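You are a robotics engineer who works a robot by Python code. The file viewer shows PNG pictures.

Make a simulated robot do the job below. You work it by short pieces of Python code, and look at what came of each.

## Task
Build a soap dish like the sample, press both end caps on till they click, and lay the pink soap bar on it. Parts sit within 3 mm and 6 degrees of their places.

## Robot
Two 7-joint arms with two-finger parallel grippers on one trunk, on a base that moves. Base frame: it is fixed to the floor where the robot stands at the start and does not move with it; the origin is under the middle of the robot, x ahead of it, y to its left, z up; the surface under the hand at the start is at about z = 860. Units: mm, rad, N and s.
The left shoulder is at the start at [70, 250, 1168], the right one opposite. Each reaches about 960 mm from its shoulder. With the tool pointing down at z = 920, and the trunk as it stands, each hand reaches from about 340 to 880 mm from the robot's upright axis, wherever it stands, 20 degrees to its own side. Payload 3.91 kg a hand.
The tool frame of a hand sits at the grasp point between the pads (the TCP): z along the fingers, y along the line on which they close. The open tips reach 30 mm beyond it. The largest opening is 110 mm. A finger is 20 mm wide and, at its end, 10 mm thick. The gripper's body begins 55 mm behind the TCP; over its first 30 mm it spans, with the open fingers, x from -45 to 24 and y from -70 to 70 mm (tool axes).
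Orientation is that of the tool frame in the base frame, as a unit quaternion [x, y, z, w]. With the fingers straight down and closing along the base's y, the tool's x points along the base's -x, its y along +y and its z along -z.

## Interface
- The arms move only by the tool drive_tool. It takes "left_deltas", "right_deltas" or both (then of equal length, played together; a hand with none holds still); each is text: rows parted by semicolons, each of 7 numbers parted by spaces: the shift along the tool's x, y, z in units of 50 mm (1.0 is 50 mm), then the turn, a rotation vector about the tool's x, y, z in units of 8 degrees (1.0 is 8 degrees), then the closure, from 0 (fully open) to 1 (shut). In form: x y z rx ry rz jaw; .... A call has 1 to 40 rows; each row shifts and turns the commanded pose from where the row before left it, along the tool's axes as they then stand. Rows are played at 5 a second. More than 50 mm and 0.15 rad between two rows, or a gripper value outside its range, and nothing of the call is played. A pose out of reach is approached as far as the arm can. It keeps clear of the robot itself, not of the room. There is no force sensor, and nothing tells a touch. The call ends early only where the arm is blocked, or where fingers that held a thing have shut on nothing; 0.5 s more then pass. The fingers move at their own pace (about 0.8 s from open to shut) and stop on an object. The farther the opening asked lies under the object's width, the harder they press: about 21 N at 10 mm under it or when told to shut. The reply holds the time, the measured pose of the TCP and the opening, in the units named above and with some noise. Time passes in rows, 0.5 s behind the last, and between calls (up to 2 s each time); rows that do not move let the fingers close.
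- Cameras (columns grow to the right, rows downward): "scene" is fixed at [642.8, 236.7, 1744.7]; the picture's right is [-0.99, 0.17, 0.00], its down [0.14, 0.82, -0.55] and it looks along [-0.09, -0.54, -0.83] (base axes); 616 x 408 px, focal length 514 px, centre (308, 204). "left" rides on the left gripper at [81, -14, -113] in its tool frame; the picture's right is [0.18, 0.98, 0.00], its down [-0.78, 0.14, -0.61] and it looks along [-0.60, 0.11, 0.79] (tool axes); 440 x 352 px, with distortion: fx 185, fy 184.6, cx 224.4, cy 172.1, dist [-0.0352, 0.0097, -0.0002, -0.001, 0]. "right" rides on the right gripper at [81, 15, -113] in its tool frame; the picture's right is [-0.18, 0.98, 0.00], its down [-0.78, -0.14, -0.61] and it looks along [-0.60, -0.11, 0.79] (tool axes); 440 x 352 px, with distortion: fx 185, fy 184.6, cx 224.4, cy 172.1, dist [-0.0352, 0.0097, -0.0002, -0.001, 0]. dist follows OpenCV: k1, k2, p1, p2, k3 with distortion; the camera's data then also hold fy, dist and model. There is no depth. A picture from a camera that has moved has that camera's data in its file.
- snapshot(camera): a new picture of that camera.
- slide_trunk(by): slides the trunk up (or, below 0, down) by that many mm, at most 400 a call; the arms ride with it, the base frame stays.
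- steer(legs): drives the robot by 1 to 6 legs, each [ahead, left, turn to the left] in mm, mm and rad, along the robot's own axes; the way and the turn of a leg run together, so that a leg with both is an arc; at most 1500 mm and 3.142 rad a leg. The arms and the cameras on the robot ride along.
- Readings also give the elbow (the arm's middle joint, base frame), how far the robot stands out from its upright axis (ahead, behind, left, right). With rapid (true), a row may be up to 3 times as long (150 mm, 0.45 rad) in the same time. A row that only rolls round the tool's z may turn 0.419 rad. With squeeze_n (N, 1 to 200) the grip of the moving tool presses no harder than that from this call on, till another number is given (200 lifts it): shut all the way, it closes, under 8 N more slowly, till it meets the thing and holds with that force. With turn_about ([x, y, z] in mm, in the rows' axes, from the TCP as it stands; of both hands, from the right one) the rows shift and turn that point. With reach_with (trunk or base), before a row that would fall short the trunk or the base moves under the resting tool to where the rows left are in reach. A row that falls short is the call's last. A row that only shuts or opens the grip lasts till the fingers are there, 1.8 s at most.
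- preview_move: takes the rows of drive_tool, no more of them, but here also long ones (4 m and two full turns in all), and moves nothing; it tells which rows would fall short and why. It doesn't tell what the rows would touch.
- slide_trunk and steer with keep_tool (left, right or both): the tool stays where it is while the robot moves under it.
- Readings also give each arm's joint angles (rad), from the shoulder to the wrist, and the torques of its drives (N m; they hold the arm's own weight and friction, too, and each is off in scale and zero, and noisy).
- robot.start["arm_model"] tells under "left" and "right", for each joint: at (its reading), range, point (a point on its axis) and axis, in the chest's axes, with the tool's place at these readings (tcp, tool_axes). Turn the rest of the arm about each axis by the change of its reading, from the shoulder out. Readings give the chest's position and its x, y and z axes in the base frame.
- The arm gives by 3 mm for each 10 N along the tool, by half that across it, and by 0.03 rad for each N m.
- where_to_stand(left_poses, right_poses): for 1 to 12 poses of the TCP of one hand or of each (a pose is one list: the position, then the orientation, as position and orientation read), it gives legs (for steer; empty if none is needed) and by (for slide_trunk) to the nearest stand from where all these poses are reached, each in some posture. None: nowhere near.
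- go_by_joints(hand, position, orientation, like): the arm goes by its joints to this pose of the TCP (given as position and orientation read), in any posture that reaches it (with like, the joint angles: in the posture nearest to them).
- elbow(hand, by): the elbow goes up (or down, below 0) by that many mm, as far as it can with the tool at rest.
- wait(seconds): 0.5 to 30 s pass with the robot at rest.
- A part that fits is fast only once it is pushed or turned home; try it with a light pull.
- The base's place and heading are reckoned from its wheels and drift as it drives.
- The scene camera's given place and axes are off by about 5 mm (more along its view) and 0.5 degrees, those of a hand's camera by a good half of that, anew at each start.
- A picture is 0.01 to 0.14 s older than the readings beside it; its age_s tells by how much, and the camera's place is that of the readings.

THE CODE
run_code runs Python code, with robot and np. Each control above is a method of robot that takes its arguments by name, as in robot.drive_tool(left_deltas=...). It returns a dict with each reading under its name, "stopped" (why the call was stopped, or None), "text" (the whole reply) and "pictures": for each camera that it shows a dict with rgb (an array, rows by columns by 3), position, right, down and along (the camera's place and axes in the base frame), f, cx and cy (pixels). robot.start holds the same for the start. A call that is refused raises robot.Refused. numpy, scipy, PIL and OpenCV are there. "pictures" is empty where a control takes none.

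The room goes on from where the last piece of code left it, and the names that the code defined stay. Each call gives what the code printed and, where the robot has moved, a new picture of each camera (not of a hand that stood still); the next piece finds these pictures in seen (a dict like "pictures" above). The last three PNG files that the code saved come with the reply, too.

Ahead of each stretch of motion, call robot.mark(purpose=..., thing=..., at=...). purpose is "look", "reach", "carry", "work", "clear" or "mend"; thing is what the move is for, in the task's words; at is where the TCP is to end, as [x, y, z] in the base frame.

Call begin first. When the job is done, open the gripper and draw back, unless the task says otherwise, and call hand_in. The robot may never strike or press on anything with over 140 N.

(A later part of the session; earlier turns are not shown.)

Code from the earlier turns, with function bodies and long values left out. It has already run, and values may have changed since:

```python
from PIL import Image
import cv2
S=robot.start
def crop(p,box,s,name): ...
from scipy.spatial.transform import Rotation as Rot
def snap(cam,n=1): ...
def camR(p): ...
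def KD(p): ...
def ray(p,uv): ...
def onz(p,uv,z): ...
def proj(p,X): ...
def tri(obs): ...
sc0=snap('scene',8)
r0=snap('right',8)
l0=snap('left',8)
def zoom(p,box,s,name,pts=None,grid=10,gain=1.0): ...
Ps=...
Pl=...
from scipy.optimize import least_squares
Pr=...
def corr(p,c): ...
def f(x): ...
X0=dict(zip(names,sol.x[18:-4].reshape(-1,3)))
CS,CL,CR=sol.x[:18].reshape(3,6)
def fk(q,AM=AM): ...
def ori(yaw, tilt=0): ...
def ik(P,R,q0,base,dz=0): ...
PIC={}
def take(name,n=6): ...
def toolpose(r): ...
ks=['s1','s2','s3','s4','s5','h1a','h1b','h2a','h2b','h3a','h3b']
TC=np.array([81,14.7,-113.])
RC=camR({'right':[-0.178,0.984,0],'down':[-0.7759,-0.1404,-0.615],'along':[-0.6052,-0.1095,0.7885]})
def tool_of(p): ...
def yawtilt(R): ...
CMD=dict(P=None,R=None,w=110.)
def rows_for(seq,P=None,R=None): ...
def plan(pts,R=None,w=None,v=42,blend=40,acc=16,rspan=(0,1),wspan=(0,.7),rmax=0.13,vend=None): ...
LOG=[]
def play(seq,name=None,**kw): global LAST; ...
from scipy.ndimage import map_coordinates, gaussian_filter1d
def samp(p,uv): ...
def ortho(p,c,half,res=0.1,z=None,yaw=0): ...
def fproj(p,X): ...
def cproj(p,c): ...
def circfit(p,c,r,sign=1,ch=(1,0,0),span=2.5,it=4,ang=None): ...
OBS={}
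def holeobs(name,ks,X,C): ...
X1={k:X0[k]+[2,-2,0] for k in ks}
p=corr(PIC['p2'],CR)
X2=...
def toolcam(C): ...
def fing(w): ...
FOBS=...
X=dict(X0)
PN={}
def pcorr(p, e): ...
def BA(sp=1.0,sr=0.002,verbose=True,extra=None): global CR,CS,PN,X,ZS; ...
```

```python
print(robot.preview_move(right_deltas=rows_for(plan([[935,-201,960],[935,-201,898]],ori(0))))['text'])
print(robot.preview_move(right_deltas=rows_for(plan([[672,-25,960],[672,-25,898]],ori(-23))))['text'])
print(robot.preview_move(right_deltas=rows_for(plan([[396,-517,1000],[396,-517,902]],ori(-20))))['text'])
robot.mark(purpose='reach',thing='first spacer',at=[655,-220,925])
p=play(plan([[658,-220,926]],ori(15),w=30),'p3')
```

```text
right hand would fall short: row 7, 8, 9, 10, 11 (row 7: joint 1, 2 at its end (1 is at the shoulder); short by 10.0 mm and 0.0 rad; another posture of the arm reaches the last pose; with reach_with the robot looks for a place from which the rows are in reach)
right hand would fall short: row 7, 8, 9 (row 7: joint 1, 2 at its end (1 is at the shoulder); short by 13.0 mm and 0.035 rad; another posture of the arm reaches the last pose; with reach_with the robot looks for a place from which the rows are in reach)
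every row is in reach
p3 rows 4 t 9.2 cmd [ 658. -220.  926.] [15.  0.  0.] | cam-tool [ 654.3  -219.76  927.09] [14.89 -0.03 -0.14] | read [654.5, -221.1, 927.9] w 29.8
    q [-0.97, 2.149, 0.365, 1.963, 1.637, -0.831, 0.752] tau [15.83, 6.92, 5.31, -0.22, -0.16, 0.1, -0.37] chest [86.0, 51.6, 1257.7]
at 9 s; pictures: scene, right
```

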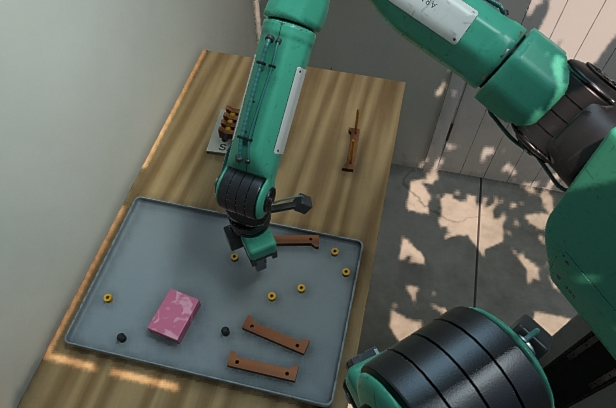

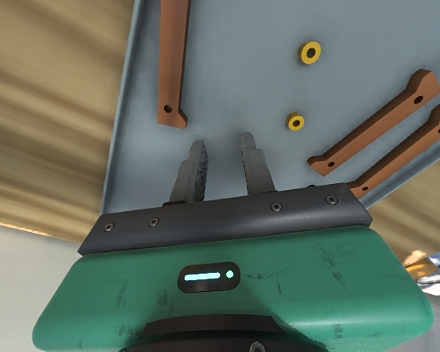

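```python
p=corr(PIC['p3'],CR)
X['s4n']=onz(p,(295.7,122.3),874.7)
holeobs('p3',['s3','s4n','h1b','h2a','h2b','h3b'],X,CR)
BA()
for k in ['s3','s4n','h1b','h2a','h2b','h3b']: print(k,X[k])
sc1=snap('scene',6)
d=np.abs(sc1['avg']-sc0['avg']).sum(-1)
Image.fromarray(np.clip(d*2,0,255).astype(np.uint8)).crop((40,40,420,408)).resize((1140,1104)).save('b.png')
zoom(PIC['p3'],(150,30,440,210),4,'a.png',pts=[v for (n,k),v in OBS.items() if n=='p3'],gain=1.3)
```

```text
p3 s3 [ 579.99 -158.36  874.67] 3.34 0.04 [310.46  52.48]
p3 s4n [ 637.02 -153.41  874.7 ] 3.2 0.08 [294.26 123.1 ]
p3 h1b [ 631.98 -271.02  876.47] 3.44 0.16 [167.36 108.53]
p3 h2a [605.02 -50.94 876.46] 3.44 0.08 [417.88  99.42]
p3 h2b [679.08 -99.01 876.48] 3.3 0.14 [330.74 163.88]
p3 h3b [711.41 -40.07 876.47] 3.33 0.12 [364.59 188.19]
p1 rms 0.05 max 0.12 [-0.4   0.78 -0.49 -0.01  0.   -0.  ]
p2 rms 0.04 max 0.08 [-0.44 -0.14  1.22  0.06  0.01  0.02]
p3 rms 0.03 max 0.05 [ 0.85 -0.54 -0.21  0.    0.01 -0.  ]
r0 rms 0.13 max 0.45 [-0.27 -2.08 -0.41 -0.02 -0.01 -0.17]
sc0 rms 0.07 max 0.19 [0. 0. 0. 0. 0. 0.]
l0 rms 0.08 max 0.16 [0. 0. 0. 0. 0. 0.]
cost 14.690032195410314 CR [ 0.53  0.09 -0.04 -0.02  0.23  0.2 ] [0.45 0.46 0.93 0.14 0.14 0.11] Z [875.34 877.12 871.73 875.74   2.7    0.  ] [1.72 1.71 2.01 1.9  0.53 1.  ]
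s3 [ 580.79 -159.25  875.35]
s4n [ 637.51 -154.31  875.34]
h1b [ 632.49 -271.35  877.12]
h2a [605.67 -52.24 877.11]
h2b [ 679.28 -100.17  877.13]
h3b [711.38 -41.56 877.12]
at 9 s; pictures: b.png, a.png
```

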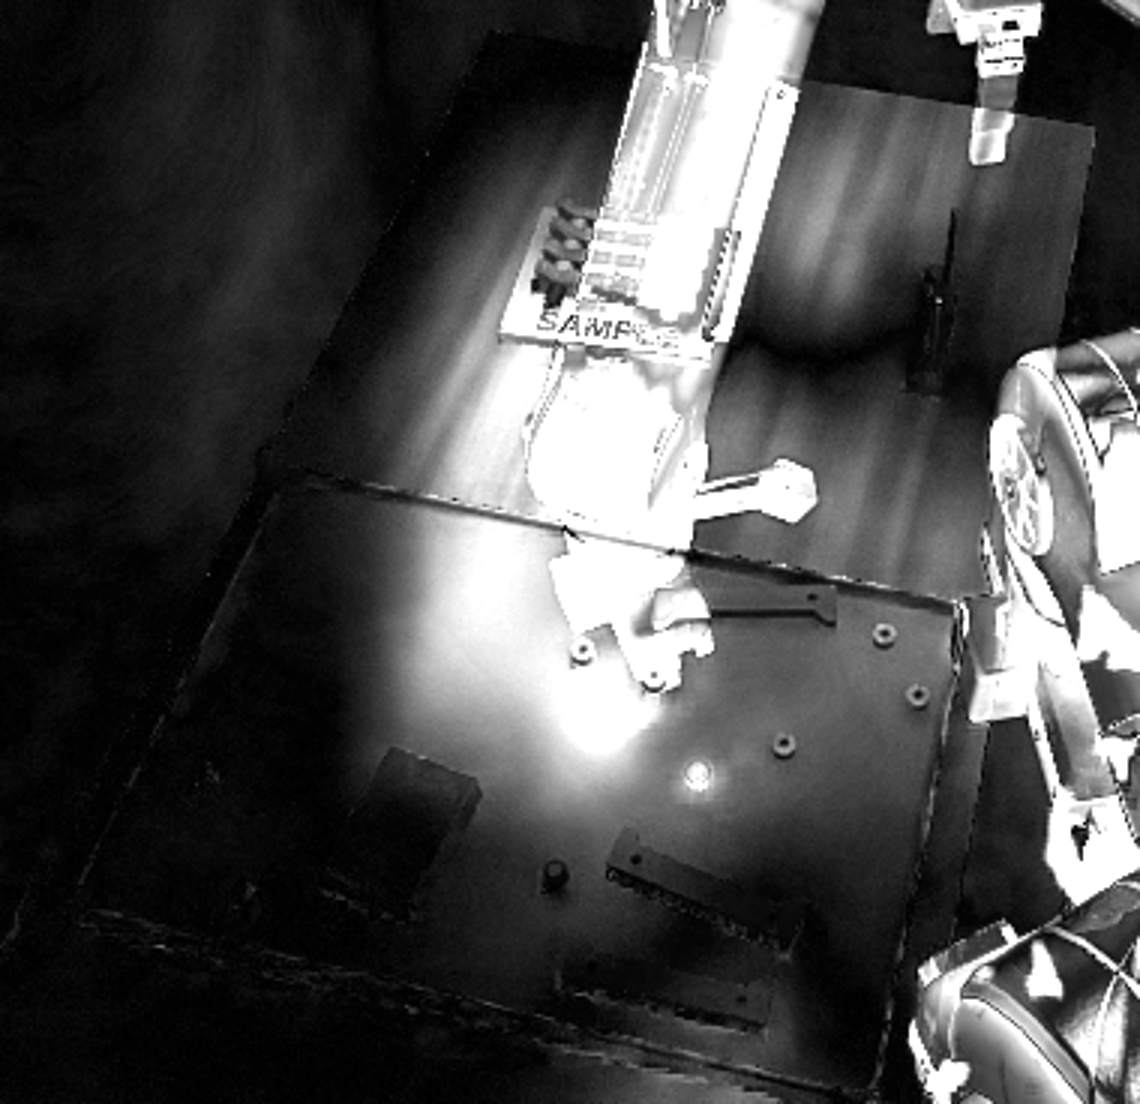

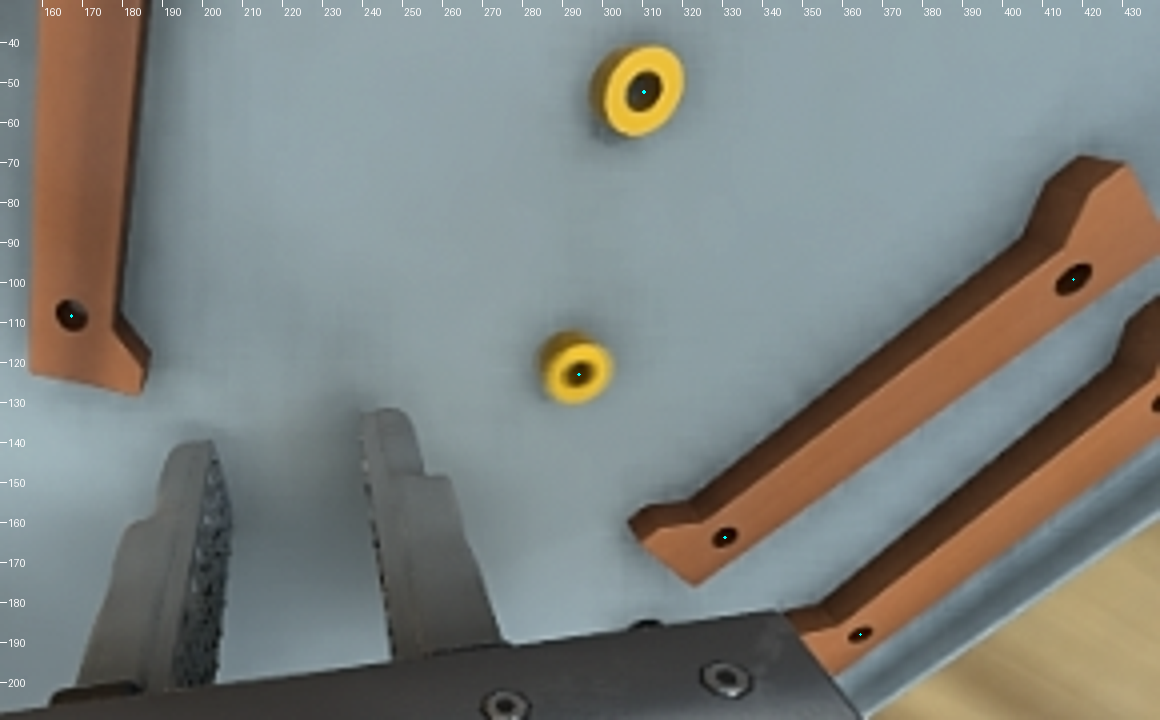

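```python
p=corr(take('p3b'),CR)
holeobs('p3b',['s3','s4n'],X,CR)
for k in ['s3','s4n']: del OBS[('p3b',k)]
del OBS[('p3','s4n')]
def circ(c,r,n=40): t=np.linspace(0,2*np.pi,n,endpoint=False); return np.array(c)+r*np.c_[np.cos(t),np.sin(t),0*t]
c,r,e=circfit(p,X['s4n'],3.3); c2,r2,e2=circfit(p,c,7.7,sign=-1,ch=(1,0,-1),ang=np.linspace(-50,140,24)); print(c,r,c2,r2,e2)
S4=c
zoom(p,(275,103,315,143),24,'a.png',pts=fproj(p,np.r_[circ(c,r2),circ(c-[0,0,8],r2),circ(c,r)]),gain=1.3)
a,_,_=circfit(p,X['h2a'],3.3);b,_,_=circfit(p,X['h2b'],3.3)
yaw=np.degrees(np.arctan2(*(b-a)[1::-1]))
o=ortho(p,(a+b)/2,(70,25),0.1,yaw=yaw); Image.fromarray(o).save('b.png')
m=(a+b)/2; v=Rot.from_euler('z',-yaw,degrees=True).apply(p['position']-m); print(v,np.linalg.norm(b-a))
print(robot.preview_move(right_deltas=rows_for(plan([[641,-153,925],[641,-153,898]],ori(15))))['text'])
```

```text
p3b s3 [ 579.96 -158.59  875.35] 3.34 0.06 [310.59  52.6 ]
p3b s4n [ 639.25 -156.81  875.34] 2.68 0.88 [290.33 125.39]
[ 639.08 -156.9   875.34] 2.7626982805628955 [ 639.66 -155.51  875.34] 5.716465238277391 1.0759833594138442
[  23.35 -163.84  162.86] 87.97725956314582
every row is in reach
at 9 s; pictures: scene, a.png, b.png
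```

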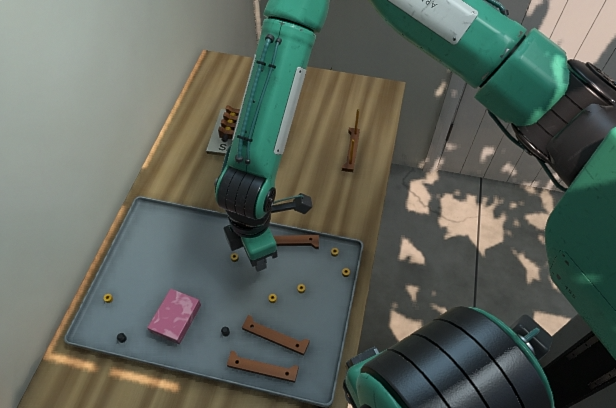

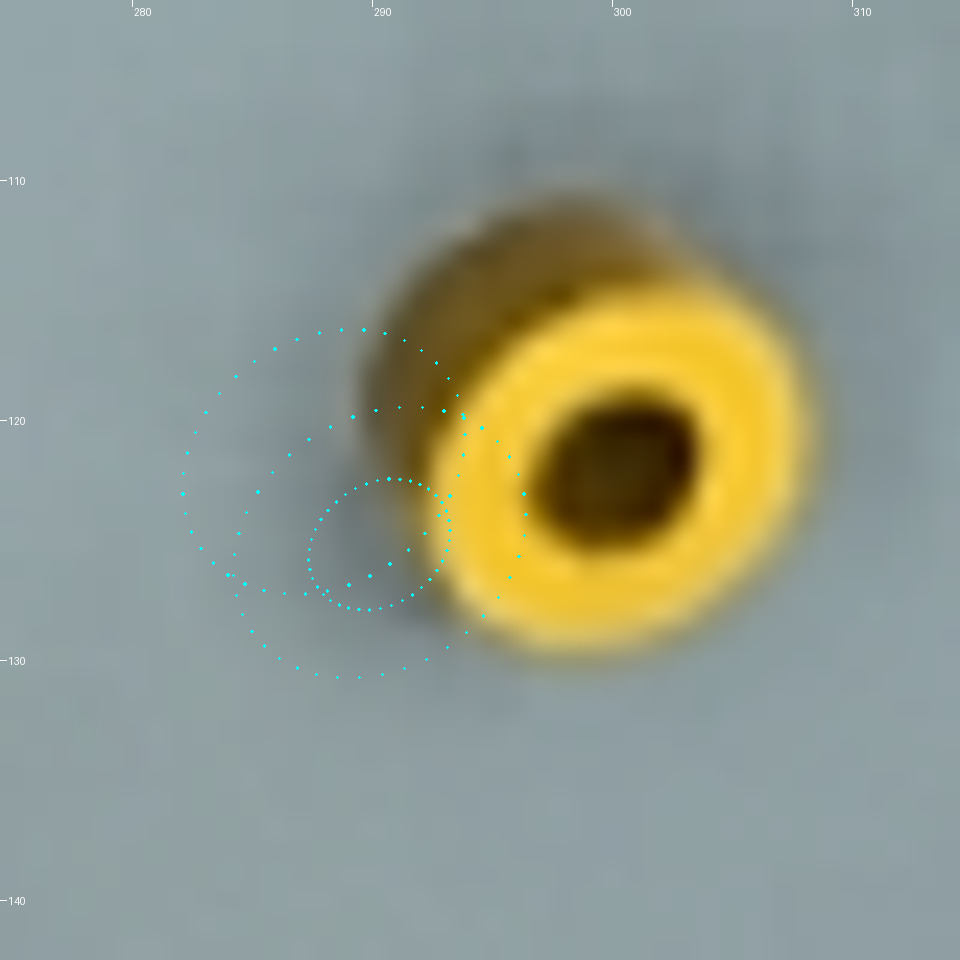

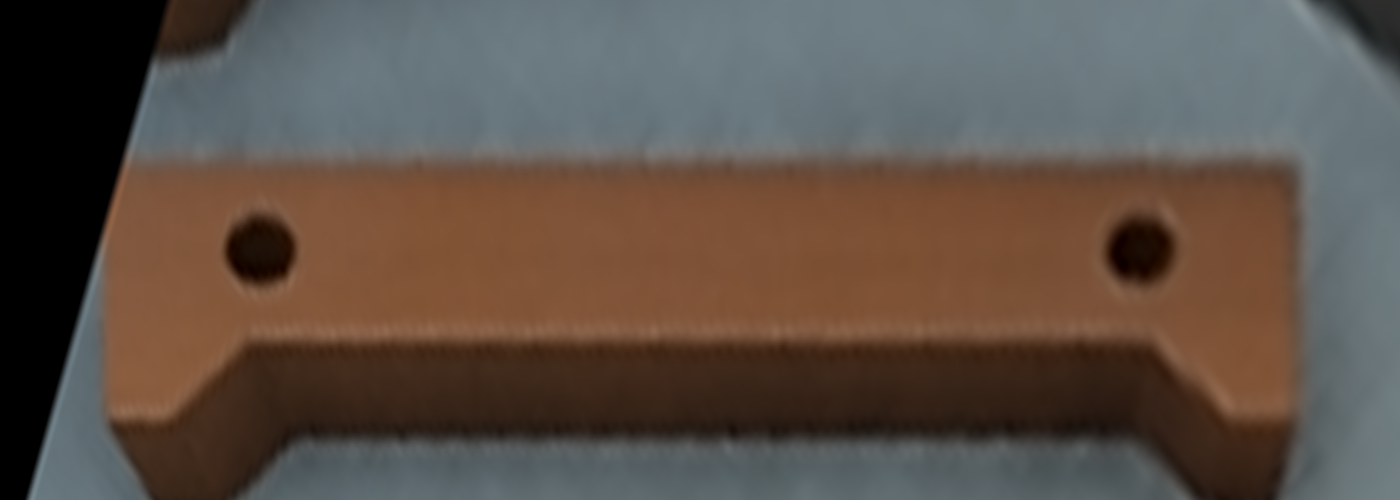

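```python
p=corr(take('p3c'),CR)
c,r,e=circfit(p,onz(p,(300.2,122),875.3),3.3); c2,r2,e2=circfit(p,c,7.5,sign=-1,ch=(1,0,-1),ang=np.linspace(-50,140,24)); print(c,r,e,c2,r2,e2)
X['s4n']=c
def off():
    return CMD['P']-LOG[-1][3]
robot.mark(purpose='reach',thing='first spacer',at=[c[0],c[1],898])
o=off()
p=play(plan([np.array([c[0],c[1],927])+o,np.array([c[0],c[1],914])+o],ori(15),w=30,blend=25),'p4')
p=corr(p,CR)
holeobs('p4',['s3','s4n','h1b','h2a','h2b','s5'],X,CR)
zoom(p,(170,100,280,190),10,'a.png',pts=[v for (n,k),v in OBS.items() if n=='p4'],gain=1.2)
```

```text
[ 635.37 -148.37  875.3 ] 3.245826953093368 0.07344408901195223 [ 635.49 -148.26  875.3 ] 7.072723106965432 0.04455050760032511
p4 rows 5 t 10.7 cmd [ 639.07 -148.61  912.91] [15.  0.  0.] | cam-tool [ 636.82 -147.28  912.25] [14.78  0.05 -0.11] | read [636.4, -149.1, 913.4] w 29.8
    q [-1.079, 2.32, 0.442, 2.012, 1.587, -0.764, 0.993] tau [17.74, 5.06, 5.37, -0.24, -0.03, 0.11, -0.36] chest [86.2, 51.3, 1256.7]
p4 s3 [ 581.09 -158.55  875.35] 3.32 0.05 [213.21  74.04]
p4 s4n [ 636.26 -148.55  875.3 ] 3.27 0.08 [221.64 141.51]
p4 h1b [ 632.27 -270.1   877.12] 3.37 0.1 [ 82.7  129.42]
p4 h2a [606.04 -52.05 877.11] 3.35 0.08 [338.29 119.01]
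p4 h2b [ 678.56 -100.11  877.13] 3.37 0.72 [264.49 180.9 ]
p4 s5 [ 696.64 -245.13  875.34] 3.22 0.09 [129.57 184.67]
at 11 s; pictures: scene, right, a.png
```

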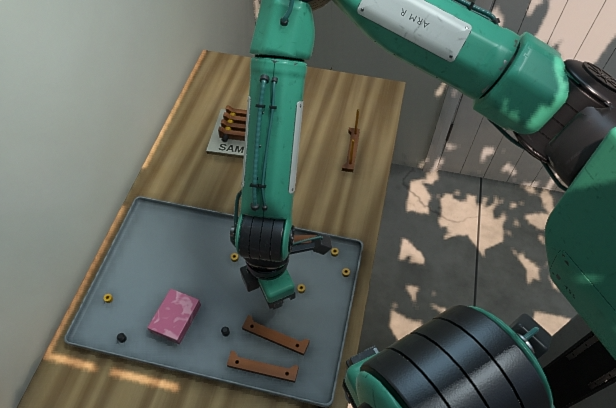

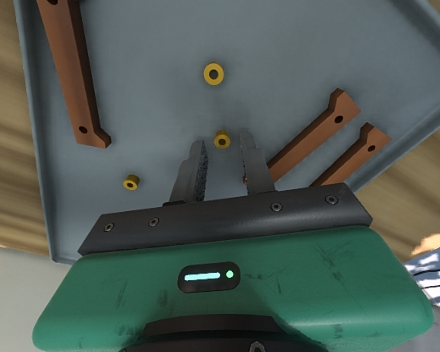

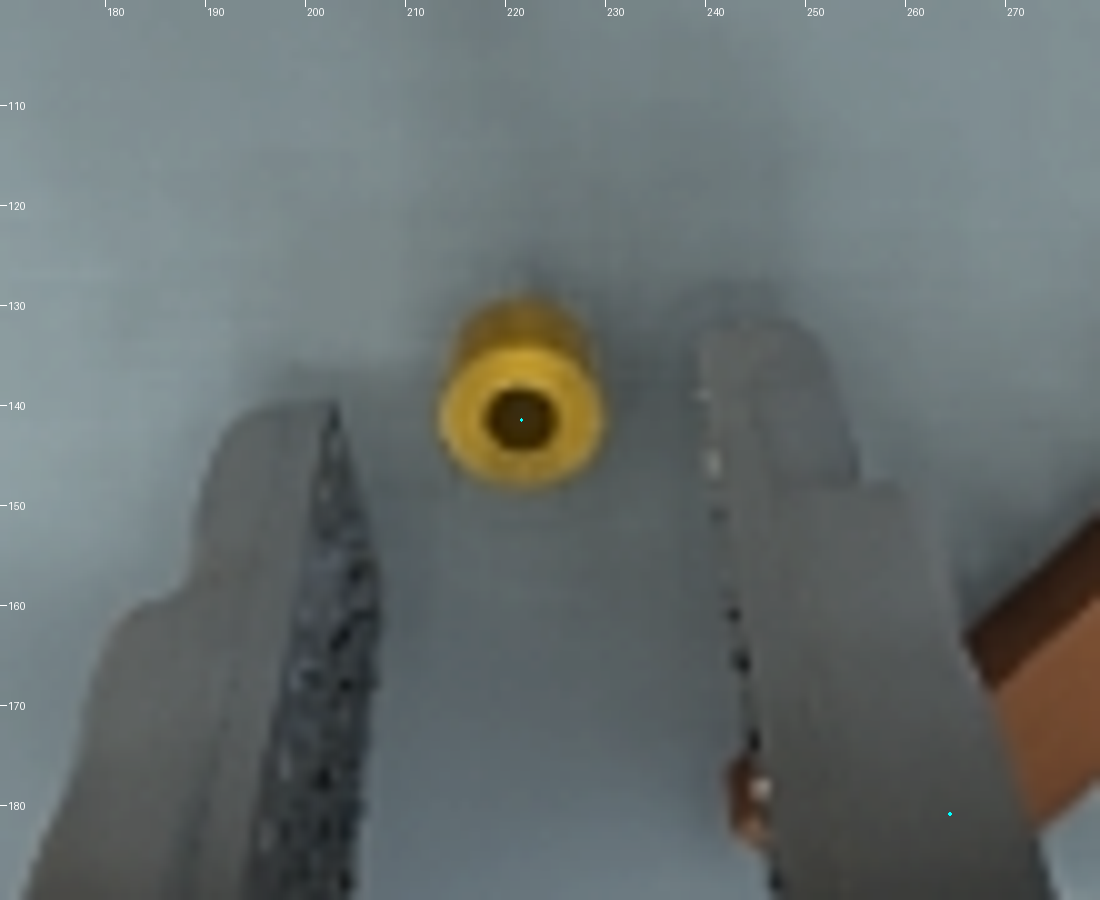

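```python
del OBS[('p4','h2b')]
BA(sp=.7,sr=.001)
def cam(name): return corr(pcorr(PIC[name],PN.get(name,np.zeros(6))),CR)
def tool(name): return tool_of(pcorr(PIC[name],PN.get(name,np.zeros(6))))
P,R=tool('p4'); d=X['s4n']+[0,0,23]-P; print(P,X['s4n'],d)
seq=plan([CMD['P']+d],acc=8)
seq.append((seq[-1][0],seq[-1][1],0))
p=corr(play(seq,'p5',squeeze_n=14),CR)
holeobs('p5',['s3','s4n','h1b','h2a','s5'],X,CR)
zoom(p,(170,100,280,190),10,'a.png',pts=[v for (n,k),v in OBS.items() if n=='p5'],gain=1.2)
```

```text
p1 rms 0.06 max 0.13 [-0.27  0.68 -0.31  0.    0.   -0.01]
p2 rms 0.04 max 0.06 [-0.29  0.07  1.03  0.03  0.   -0.01]
p3 rms 0.04 max 0.06 [ 1.01 -0.42 -0.62 -0.   -0.   -0.02]
p4 rms 0.03 max 0.08 [-0.28 -0.26  0.2  -0.02  0.    0.05]
r0 rms 0.13 max 0.46 [-0.73 -2.59 -0.2  -0.   -0.   -0.19]
sc0 rms 0.07 max 0.19 [0. 0. 0. 0. 0. 0.]
l0 rms 0.08 max 0.17 [0. 0. 0. 0. 0. 0.]
cost 17.716741420682432 CR [0.59 0.16 0.01 0.01 0.22 0.19] [0.36 0.39 0.92 0.12 0.12 0.11] Z [874.43 876.15 870.8  874.74   2.69  -0.  ] [1.24 1.23 1.62 1.49 0.52 1.  ]
[ 636.54 -147.54  912.45] [ 636.56 -148.78  874.43] [  0.02  -1.25 -15.02]
p5 rows 4 t 12.7 cmd [ 639.09 -149.85  897.89] [15.  0.  0.] | cam-tool [ 637.52 -149.31  897.74] [14.91  0.31  0.06] | read [637.0, -150.2, 899.2] w 13.6
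    q [-1.114, 2.325, 0.44, 1.993, 1.571, -0.74, 0.997] tau [17.45, 4.72, 5.02, 0.2, -0.14, 0.1, -0.2] chest [86.2, 51.6, 1256.7]
p5 s3 [ 581.68 -159.22  874.43] 3.35 0.05 [214.45  77.89]
p5 s4n [ 637.32 -149.32  874.43] 3.36 0.08 [222.88 149.78]
p5 h1b [ 633.37 -271.38  876.14] 3.37 0.08 [ 73.63 137.02]
p5 h2a [606.51 -52.24 876.15] 3.38 0.06 [348.71 125.83]
p5 s5 [ 698.13 -246.01  874.43] 3.22 0.12 [125.28 194.28]
at 13 s; pictures: scene, right, a.png
```

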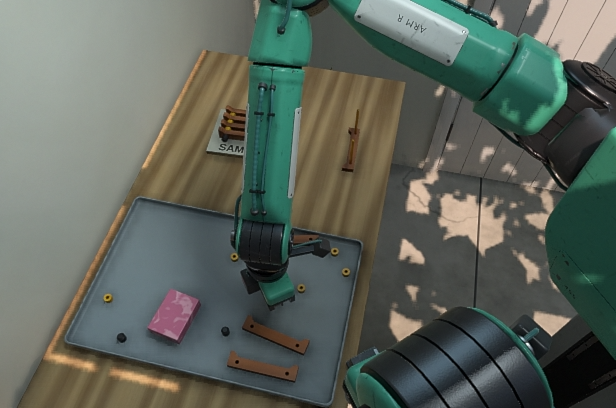

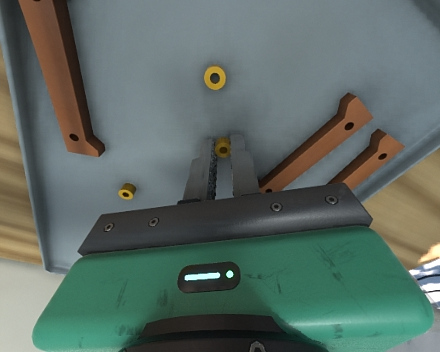

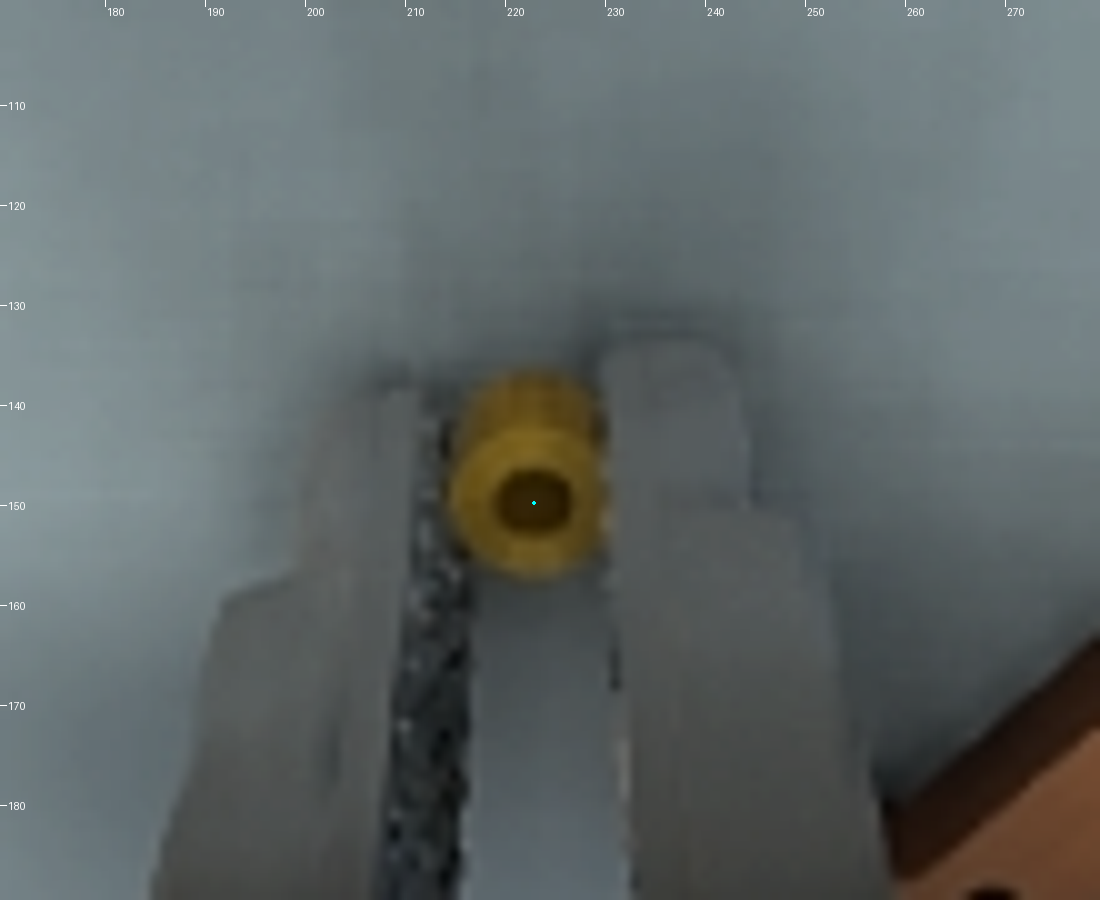

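```python
del OBS[('p5','s4n')]
robot.mark(purpose='carry',thing='first spacer',at=[426,-435,904])
P=CMD['P']
p=corr(play(plan([P+[0,0,70],[470,-380,1015],[428,-435,1006]],ori(-20),blend=50,rspan=(.08,.95)),'p6'),CR)
zoom(p,(90,70,270,190),7,'a.png',pts=fproj(p,[X[k] for k in ['tipA','tipB','footA','footB','c1','c2']]),gain=1.2)
```

```text
p6 rows 13 t 16.4 cmd [ 428. -435. 1006.] [-20.   0.  -0.] | cam-tool [ 425.15 -435.43 1007.77] [-20.1    0.23  -0.35] | read [423.9, -435.4, 1008.2] w 13.6
    q [0.321, 2.323, -1.199, 2.335, 1.745, -0.592, 0.7] tau [-0.86, 14.57, 3.04, -1.28, -0.12, 0.03, -0.34] chest [85.1, 51.8, 1258.6]
at 16 s; pictures: scene, right, a.png
```

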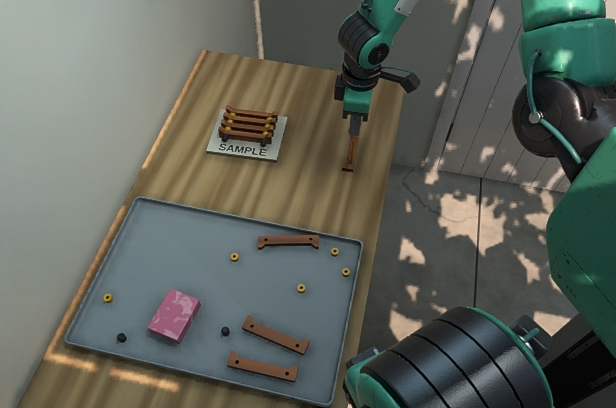

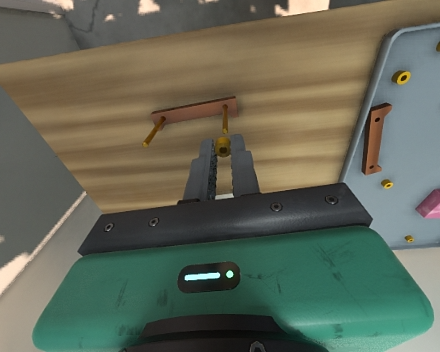

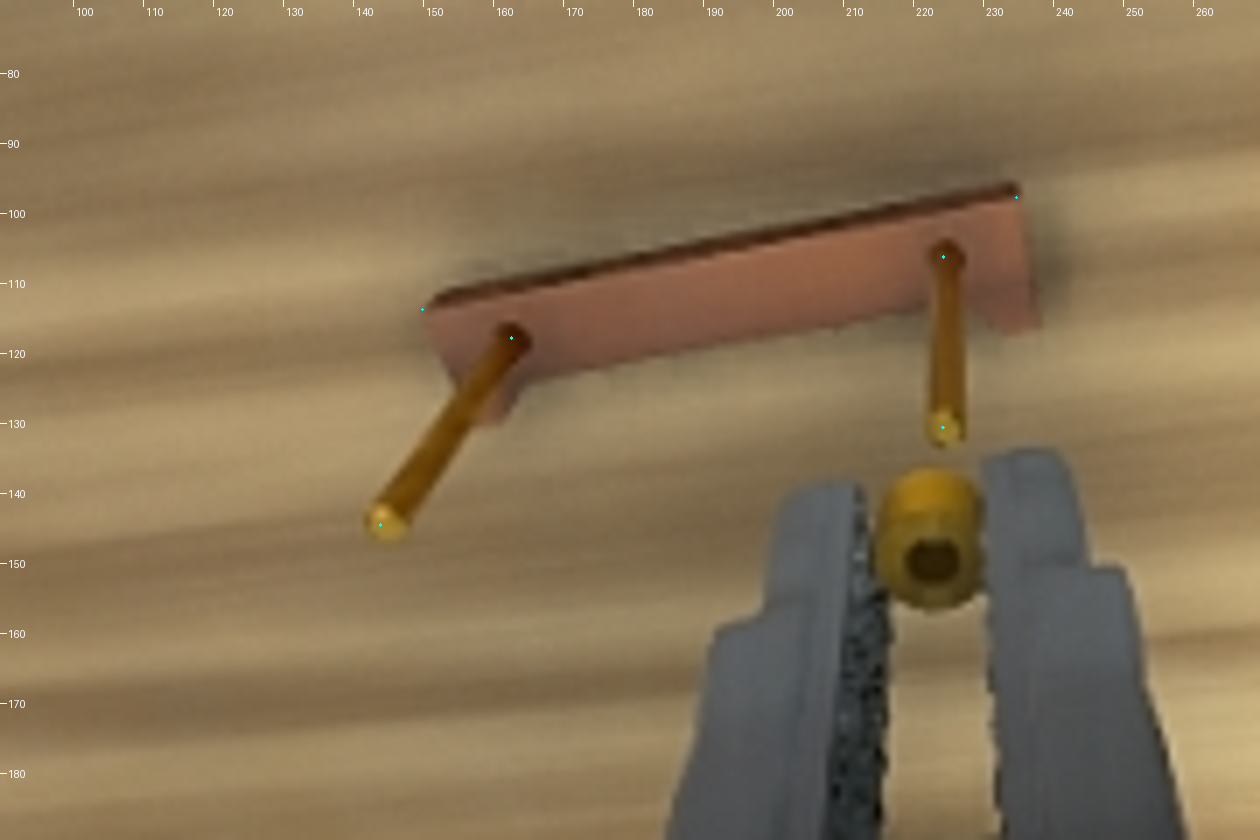

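```python
def edges(p,W,T,span=2.0):
    """W points, T tangents -> edge pixel, normal, strength"""
    uv=fproj(p,W);d=fproj(p,W+T*.2)-uv;d/=np.linalg.norm(d,axis=1)[:,None];n=np.c_[-d[:,1],d[:,0]]
    t=np.arange(-span-1,span+1.01,.1)
    G=0
    for s in(-.5,0,.5):
        Q=uv[:,None,:]+n[:,None,:]*t[None,:,None]+s*d[:,None,:]
        G=G+samp(p,Q.reshape(-1,2)).reshape(len(W),len(t),3)/3
    g=np.linalg.norm(np.gradient(gaussian_filter1d(G,3,axis=1),axis=1),axis=2)*10
    i=np.argmax(g*(np.abs(t)<=span)*np.exp(-.5*(t/(span*1.0))**2),1);pk=g[np.arange(len(W)),i]
    w=np.clip(g-.5*pk[:,None],0,None)*(np.abs(t[None]-t[i][:,None])<1.05)+1e-9
    return uv+n*((w*t).sum(1)/w.sum(1))[:,None],n,pk
def Rz(a): return Rot.from_euler('z',a,degrees=True).as_matrix()
def hidden(uv,w,extra=None):
    m=np.zeros((352,440),np.uint8);tc=toolcam(CR)
    for s in(-1,1):
        for (th,z0,z1) in[(14,31,-50),(21,3,-50)]:
            B=np.array([[x,s*(w/2+y),z] for x in(-11,11) for y in(0,th) for z in(z0,z1)])
            cv2.fillConvexPoly(m,cv2.convexHull(fproj(tc,B).round().astype(np.int32)),1)
    cv2.fillPoly(m,[np.array([[90,211],[360,178],[440,250],[440,352],[20,352]],np.int32)],1)
    for B in (extra or []): cv2.fillConvexPoly(m,cv2.convexHull(fproj(tc,B).round().astype(np.int32)),1)
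    m=cv2.dilate(m,np.ones((5,5),np.uint8));m[:3]=1;m[:,:3]=1;m[:,-3:]=1
    return m[np.clip(uv[:,1].round().astype(int),0,351),np.clip(uv[:,0].round().astype(int),0,439)]>0
RODH=76.0
# dish frame: origin mid between the rods on the base slat's top; x toward the horns, y from rod A to rod B
def dishmodel(p,x,lev,nsp):
    R=Rz(x[3]);o=x[:3];c=R.T@(p['position']-o);W=[];T=[];K=[];b=x[5];zt=lev*20.
    for j,y in enumerate((-44,44)):
        v=c[:2]-[0,y];D=np.linalg.norm(v);v/=D;nn=np.array([-v[1],v[0]])
        for s in(-1,1):
            e=x[4]*(s*nn*np.sqrt(1-(x[4]/D)**2)+v*x[4]/D)
            for z in np.arange(zt+4+(9 if nsp[j] else 0),RODH-6,1.5): W.append([e[0],y+e[1],z]);T.append([0,0,1]);K.append(j*2+(s>0))
    for y in np.arange(-57,57.1,2):
        if not(any(nsp) and abs(abs(y)-44)<12): W.append([-9-b,y,zt]);T.append([0,1,0]);K.append(4)
    for y in np.arange(-32,32.1,1.5): W.append([9+b,y,zt]);T.append([0,1,0]);K.append(5)
    for s in(-1,1):
        for xx in np.arange(-6,14.1,1.5): W.append([xx,s*(60+b),zt]);T.append([1,0,0]);K.append(6+(s>0))
    return np.array(W)@R.T+o,np.array(T,float)@R.T,np.array(K)
def dishfit(p,x0,lev=0,nsp=(0,0),w=14,extra=None,show=None,box=(100,70,330,190),s=6,sz=1.0,spans=(3,2,1.3)):
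    x=np.array(x0,float)
    for span in spans:
        W,T,K=dishmodel(p,x,lev,nsp);E,n,pk=edges(p,W,T,span)
        ok=(~hidden(fproj(p,W),w,extra))&(pk>9)
        f=lambda x:np.r_[((fproj(p,dishmodel(p,x,lev,nsp)[0])-E)*n).sum(1)[ok],(x[2]-x0[2])/sz*.7,(x[4]-3)*3,x[5]*5]
        so=least_squares(f,x,loss='cauchy',f_scale=.3);x=so.x
    r=so.fun[:-3]
    print('dish',x,'n',ok.sum(),'res',[(k,int((K[ok]==k).sum()),round(float(np.median(r[K[ok]==k])),2)) for k in range(8) if (K[ok]==k).any()])
    if show: zoom(p,box,s,show,pts=np.r_[fproj(p,dishmodel(p,x,lev,nsp)[0])[ok],fproj(p,[rod(x,0),rod(x,1)])],gain=1.2)
    return x
def rod(x,j,z=None): return x[:3]+Rz(x[3])@[0,(-44,44)[j],RODH if z is None else z]
def cyl(c,r,h): return np.r_[circ(c,r),circ(np.array(c)+[0,0,h],r)]
DX=np.r_[(X['footA']+X['footB'])/2,-19.9,3,0]
DX=dishfit(p,DX,extra=[cyl([0,0,23.3],7,9)],show='a.png',box=(130,85,260,165),s=10,sz=3)
def heldhole(name,ct,r=3.3,**kw):
    p=corr(PIC[name],CR);P,R=tool_of(PIC[name]);c,r,e=circfit(p,P+R@np.array(ct,float),r,**kw);return c,R.T@(c-P),r,e
h=heldhole('p6',[0,0,23.3]);print(h,rod(DX,1)-h[0])
holeobs('p6',['s1','h1a','h1b'],X,CR)
zoom(p,(210,120,240,160),24,'b.png',gain=1.3);zoom(p,(133,125,163,155),24,'c.png',gain=1.3)
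```

```text
dish [ 410.9  -475.47  871.91  -20.02    2.73    0.05] n 298 res [(0, 44, 0.01), (1, 44, -0.01), (2, 44, 0.02), (3, 44, 0.16), (4, 58, 0.02), (5, 43, -0.05), (6, 9, 0.13), (7, 12, -0.83)]
(array([ 424.92, -435.58,  984.47]), array([ 0.07, -0.08, 23.3 ]), np.float64(3.273073614417822), np.float64(0.14175123787099764)) [  1.04   1.45 -36.56]
p6 s1 [ 504.08 -224.38  874.42] 3.28 0.1 [403.32  77.64]
p6 h1a [ 545.86 -258.    876.15] 3.16 0.13 [376.85 119.38]
p6 h1b [ 632.6  -271.91  876.14] 3.28 0.2 [371.06 166.68]
at 16 s; pictures: a.png, b.png, c.png
```

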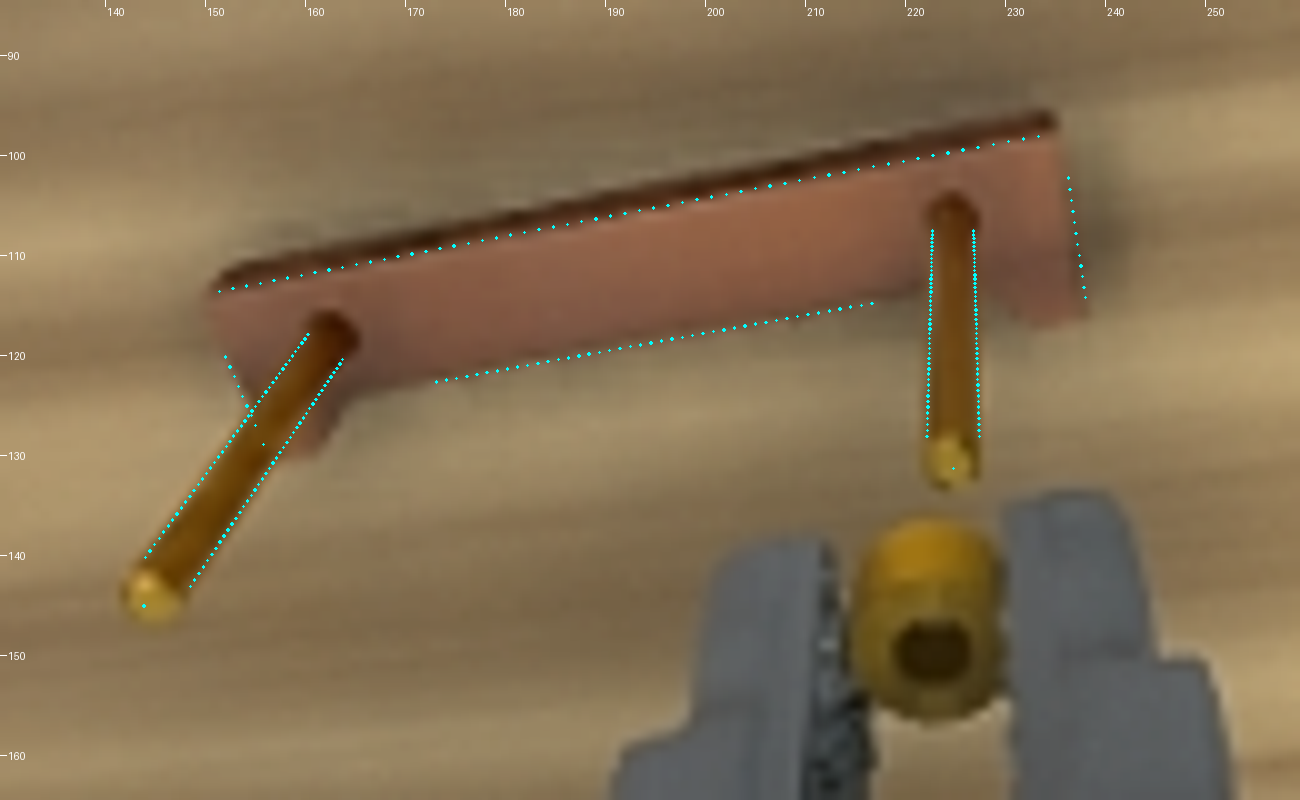

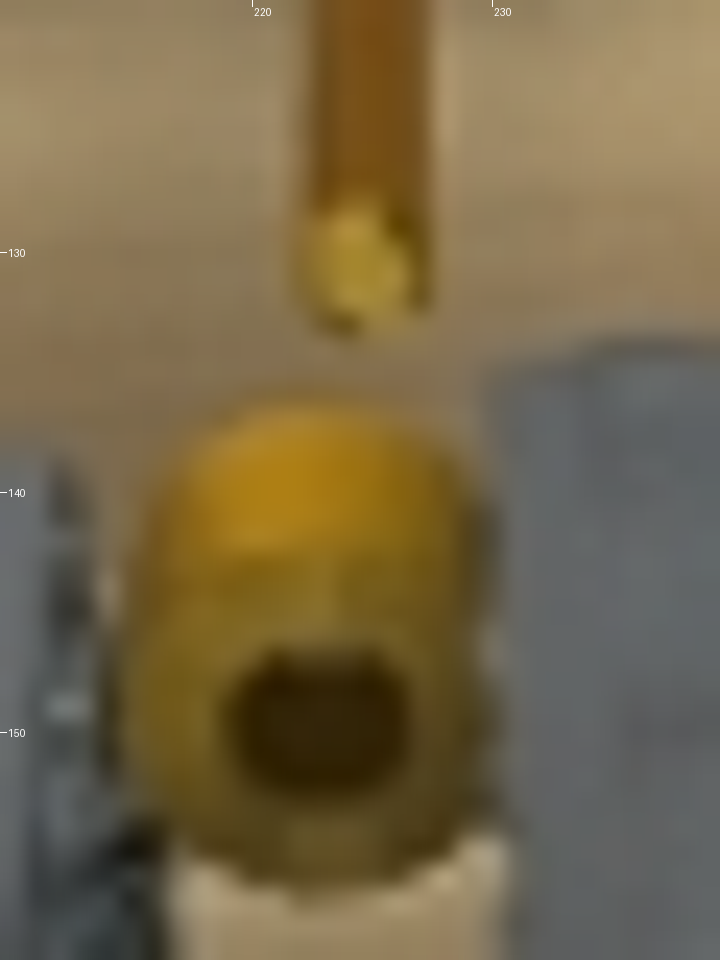

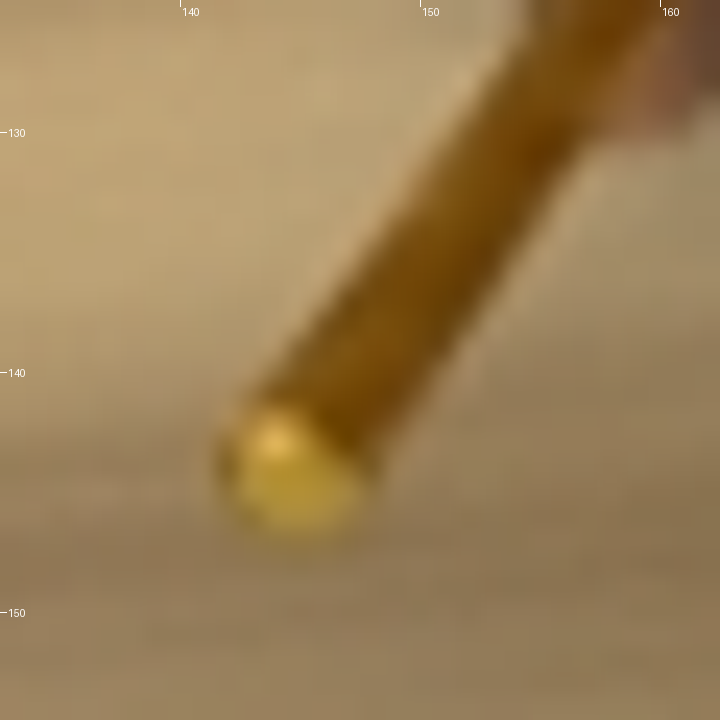

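```python
def gap(name,j,ct,lev,nsp=(0,0),show='a.png'):
    global DX
    p=corr(PIC[name],CR)
    x0=DX.copy();x0[2]=ZB
    DX=dishfit(p,x0,lev,nsp,extra=[cyl(ct,7,9)],show=show,box=(100,80,280,190) if j else (190,70,370,180),s=7,sz=1.0)
    h=heldhole(name,ct);P,R=tool_of(PIC[name]);d=rod(DX,j)-(h[0]+R[:,2]*9)
    print('held',h[1],round(h[2],2),round(h[3],2),'tip - part bottom',d);return d
ZB=871.2
play(plan([CMD['P']+[1.0,1.45,-23.5]],acc=10),'p7')
d=gap('p7',1,[0,0,23.3],0)
```

```text
p7 rows 3 t 17.5 cmd [ 429.   -433.55  982.5 ] [-20.   0.  -0.] | cam-tool [ 426.51 -433.72  983.51] [-20.07  -0.1   -0.29] | read [426.8, -434.9, 986.2] w 13.6
    q [0.276, 2.264, -1.206, 2.323, 1.642, -0.546, 0.794] tau [-0.19, 15.29, 3.32, -0.82, -0.15, -0.05, -0.18] chest [85.0, 51.8, 1258.6]
dish [ 410.16 -475.43  870.97  -19.9     2.78    0.07] n 289 res [(0, 44, 0.1), (1, 44, -0.04), (2, 41, -0.06), (3, 41, 0.16), (4, 58, 0.03), (5, 43, -0.04), (6, 9, 0.08), (7, 9, 0.01)]
held [ 0.05 -0.02 23.3 ] 3.24 0.13 tip - part bottom [-1.32 -0.16 -4.24]
at 17 s; pictures: scene, right, a.png
```

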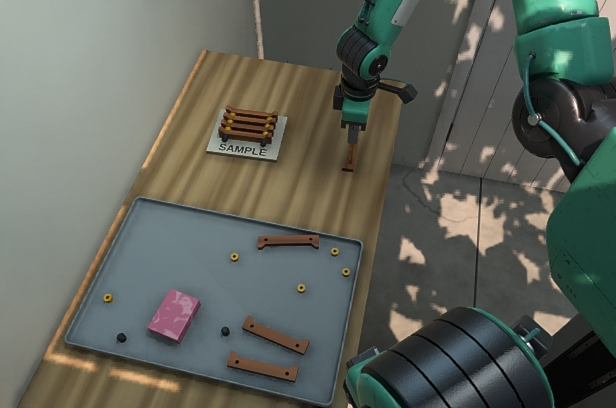

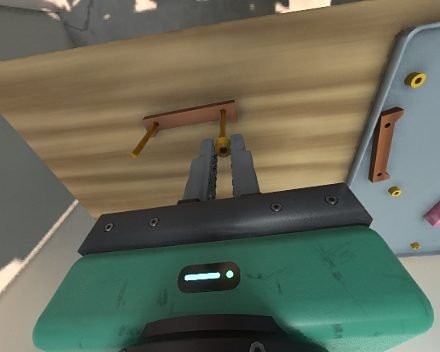

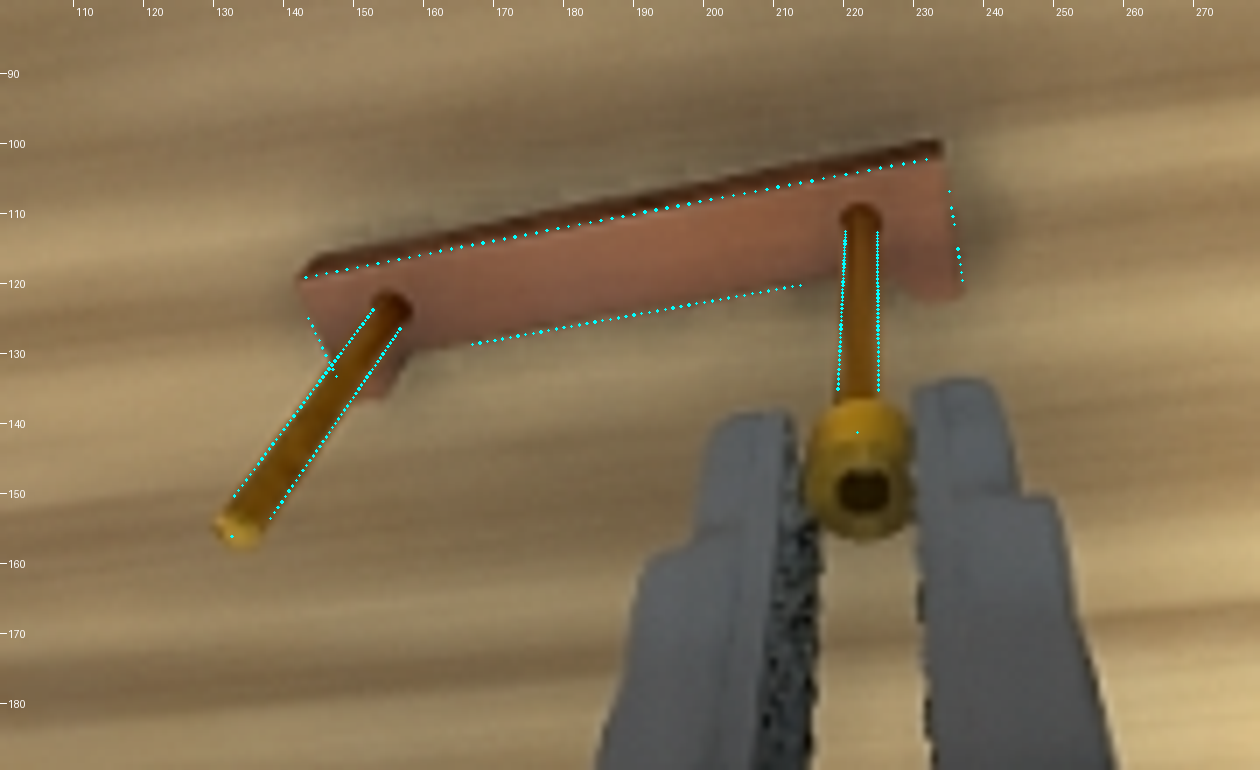

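```python
def steps(ds,w=None,R=None):
    P=CMD['P'].copy();out=[]
    for d in ds: P=P+np.array(d,float);out.append((P,CMD['R'] if R is None else R,CMD['w'] if w is None else w))
    return out
play(steps([[-1.2,-.15,-2],[0,0,-3],[0,0,-4],[0,0,-6],[0,0,-6]]),'p8')
d=gap('p8',1,[0,0,23.3],0)
```

```text
p8 rows 5 t 18.9 cmd [ 427.8 -433.7  961.5] [-20.   0.  -0.] | cam-tool [ 425.18 -433.83  961.59] [-20.08  -0.16  -0.22] | read [426.0, -433.3, 962.2] w 13.6
    q [0.244, 2.208, -1.222, 2.307, 1.539, -0.518, 0.88] tau [0.33, 17.14, 3.1, 0.6, -0.1, 0.04, -0.26] chest [85.4, 51.5, 1258.6]
dish [ 409.89 -475.41  872.46  -19.93    2.79    0.06] n 248 res [(0, 44, 0.03), (1, 44, -0.06), (2, 24, -0.09), (3, 24, 0.16), (4, 58, -0.0), (5, 34, -0.07), (6, 9, 0.27), (7, 11, -0.68)]
held [-1.76  2.87 23.29] 3.93 0.48 tip - part bottom [-2.97 -2.16 19.17]
at 19 s; pictures: scene, right, a.png
```

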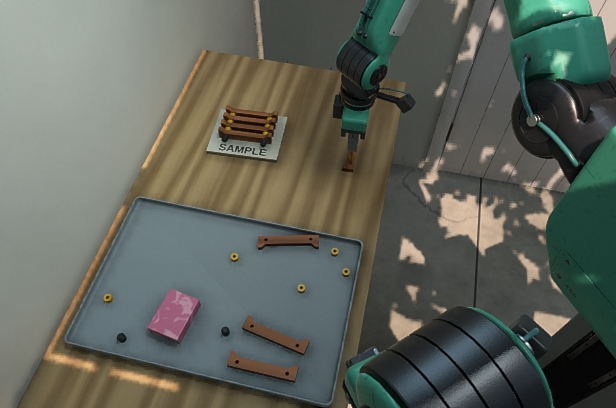

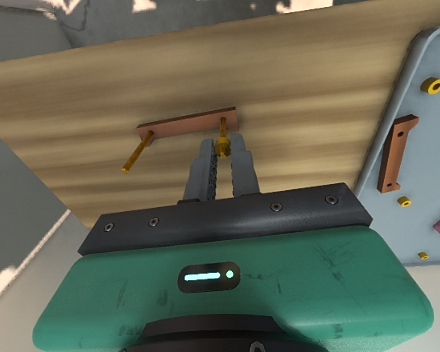

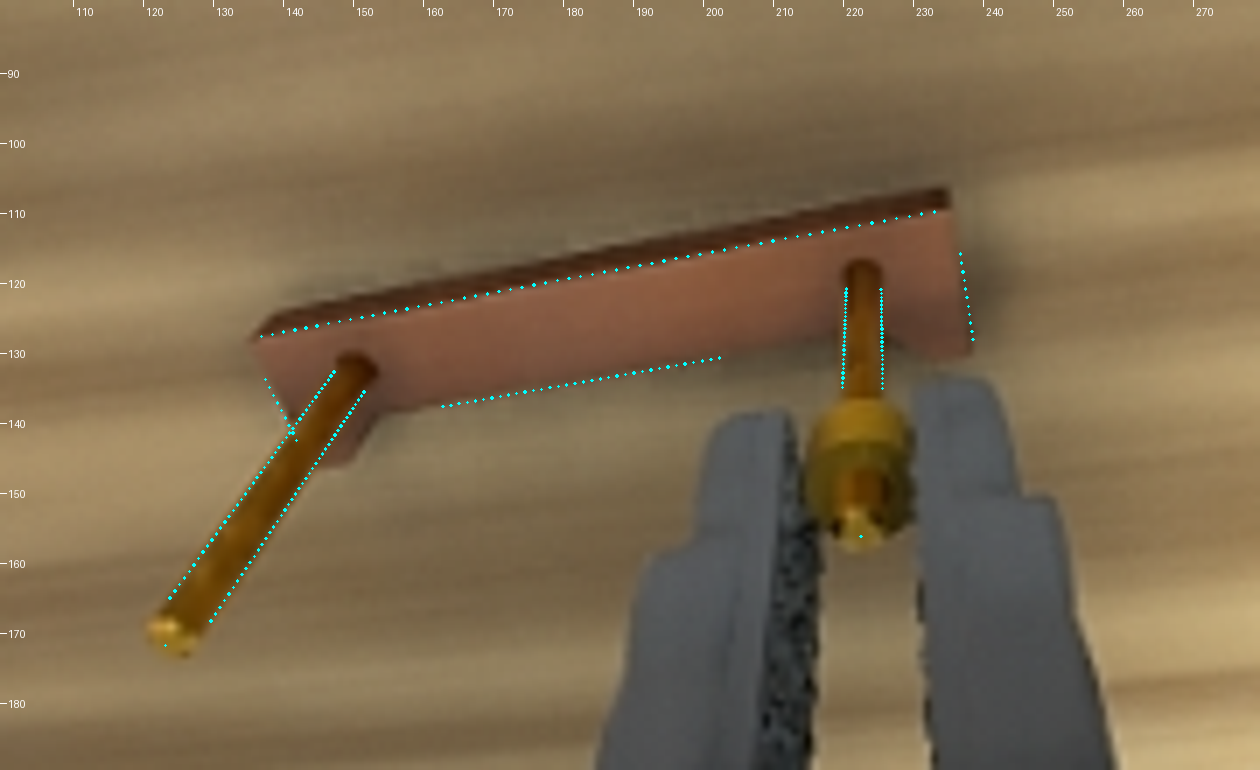

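```python
seq=plan([CMD['P']+[-.1,0,-56.6]],v=16,acc=8)
seq.append((seq[-1][0],seq[-1][1],30))
p=corr(play(seq,'p9'),CR)
DX=dishfit(p,np.r_[DX[:2],ZB,DX[3:]],0,(0,1),w=30,show='a.png',box=(60,100,280,220),s=6)
for k,yw in [('s1',-20),('s2',-20),('s3',-10),('s5',-10)]:
    print(k,robot.preview_move(right_deltas=rows_for(plan([CMD['P']+[0,0,120],X[k]+[0,0,120],X[k]+[0,0,23]],ori(yw))))['text'])
```

```text
p9 rows 7 t 20.6 cmd [ 427.7 -433.7  904.9] [-20.   0.  -0.] | cam-tool [ 425.41 -433.2   905.7 ] [-20.13  -0.03  -0.22] | read [424.4, -433.9, 905.8] w 30.4
    q [0.211, 2.058, -1.26, 2.246, 1.314, -0.501, 1.061] tau [1.55, 18.41, 2.74, 0.96, 0.04, -0.02, -0.29] chest [85.3, 51.7, 1258.6]
dish [ 410.33 -474.41  871.36  -19.26    2.89   -0.01] n 194 res [(0, 37, -0.1), (1, 40, 0.02), (2, 34, 0.03), (3, 34, -0.06), (4, 23, -0.01), (5, 15, -0.1), (6, 11, 0.13)]
s1 every row is in reach
s2 every row is in reach
s3 every row is in reach
s5 every row is in reach
at 21 s; pictures: scene, right, a.png
```

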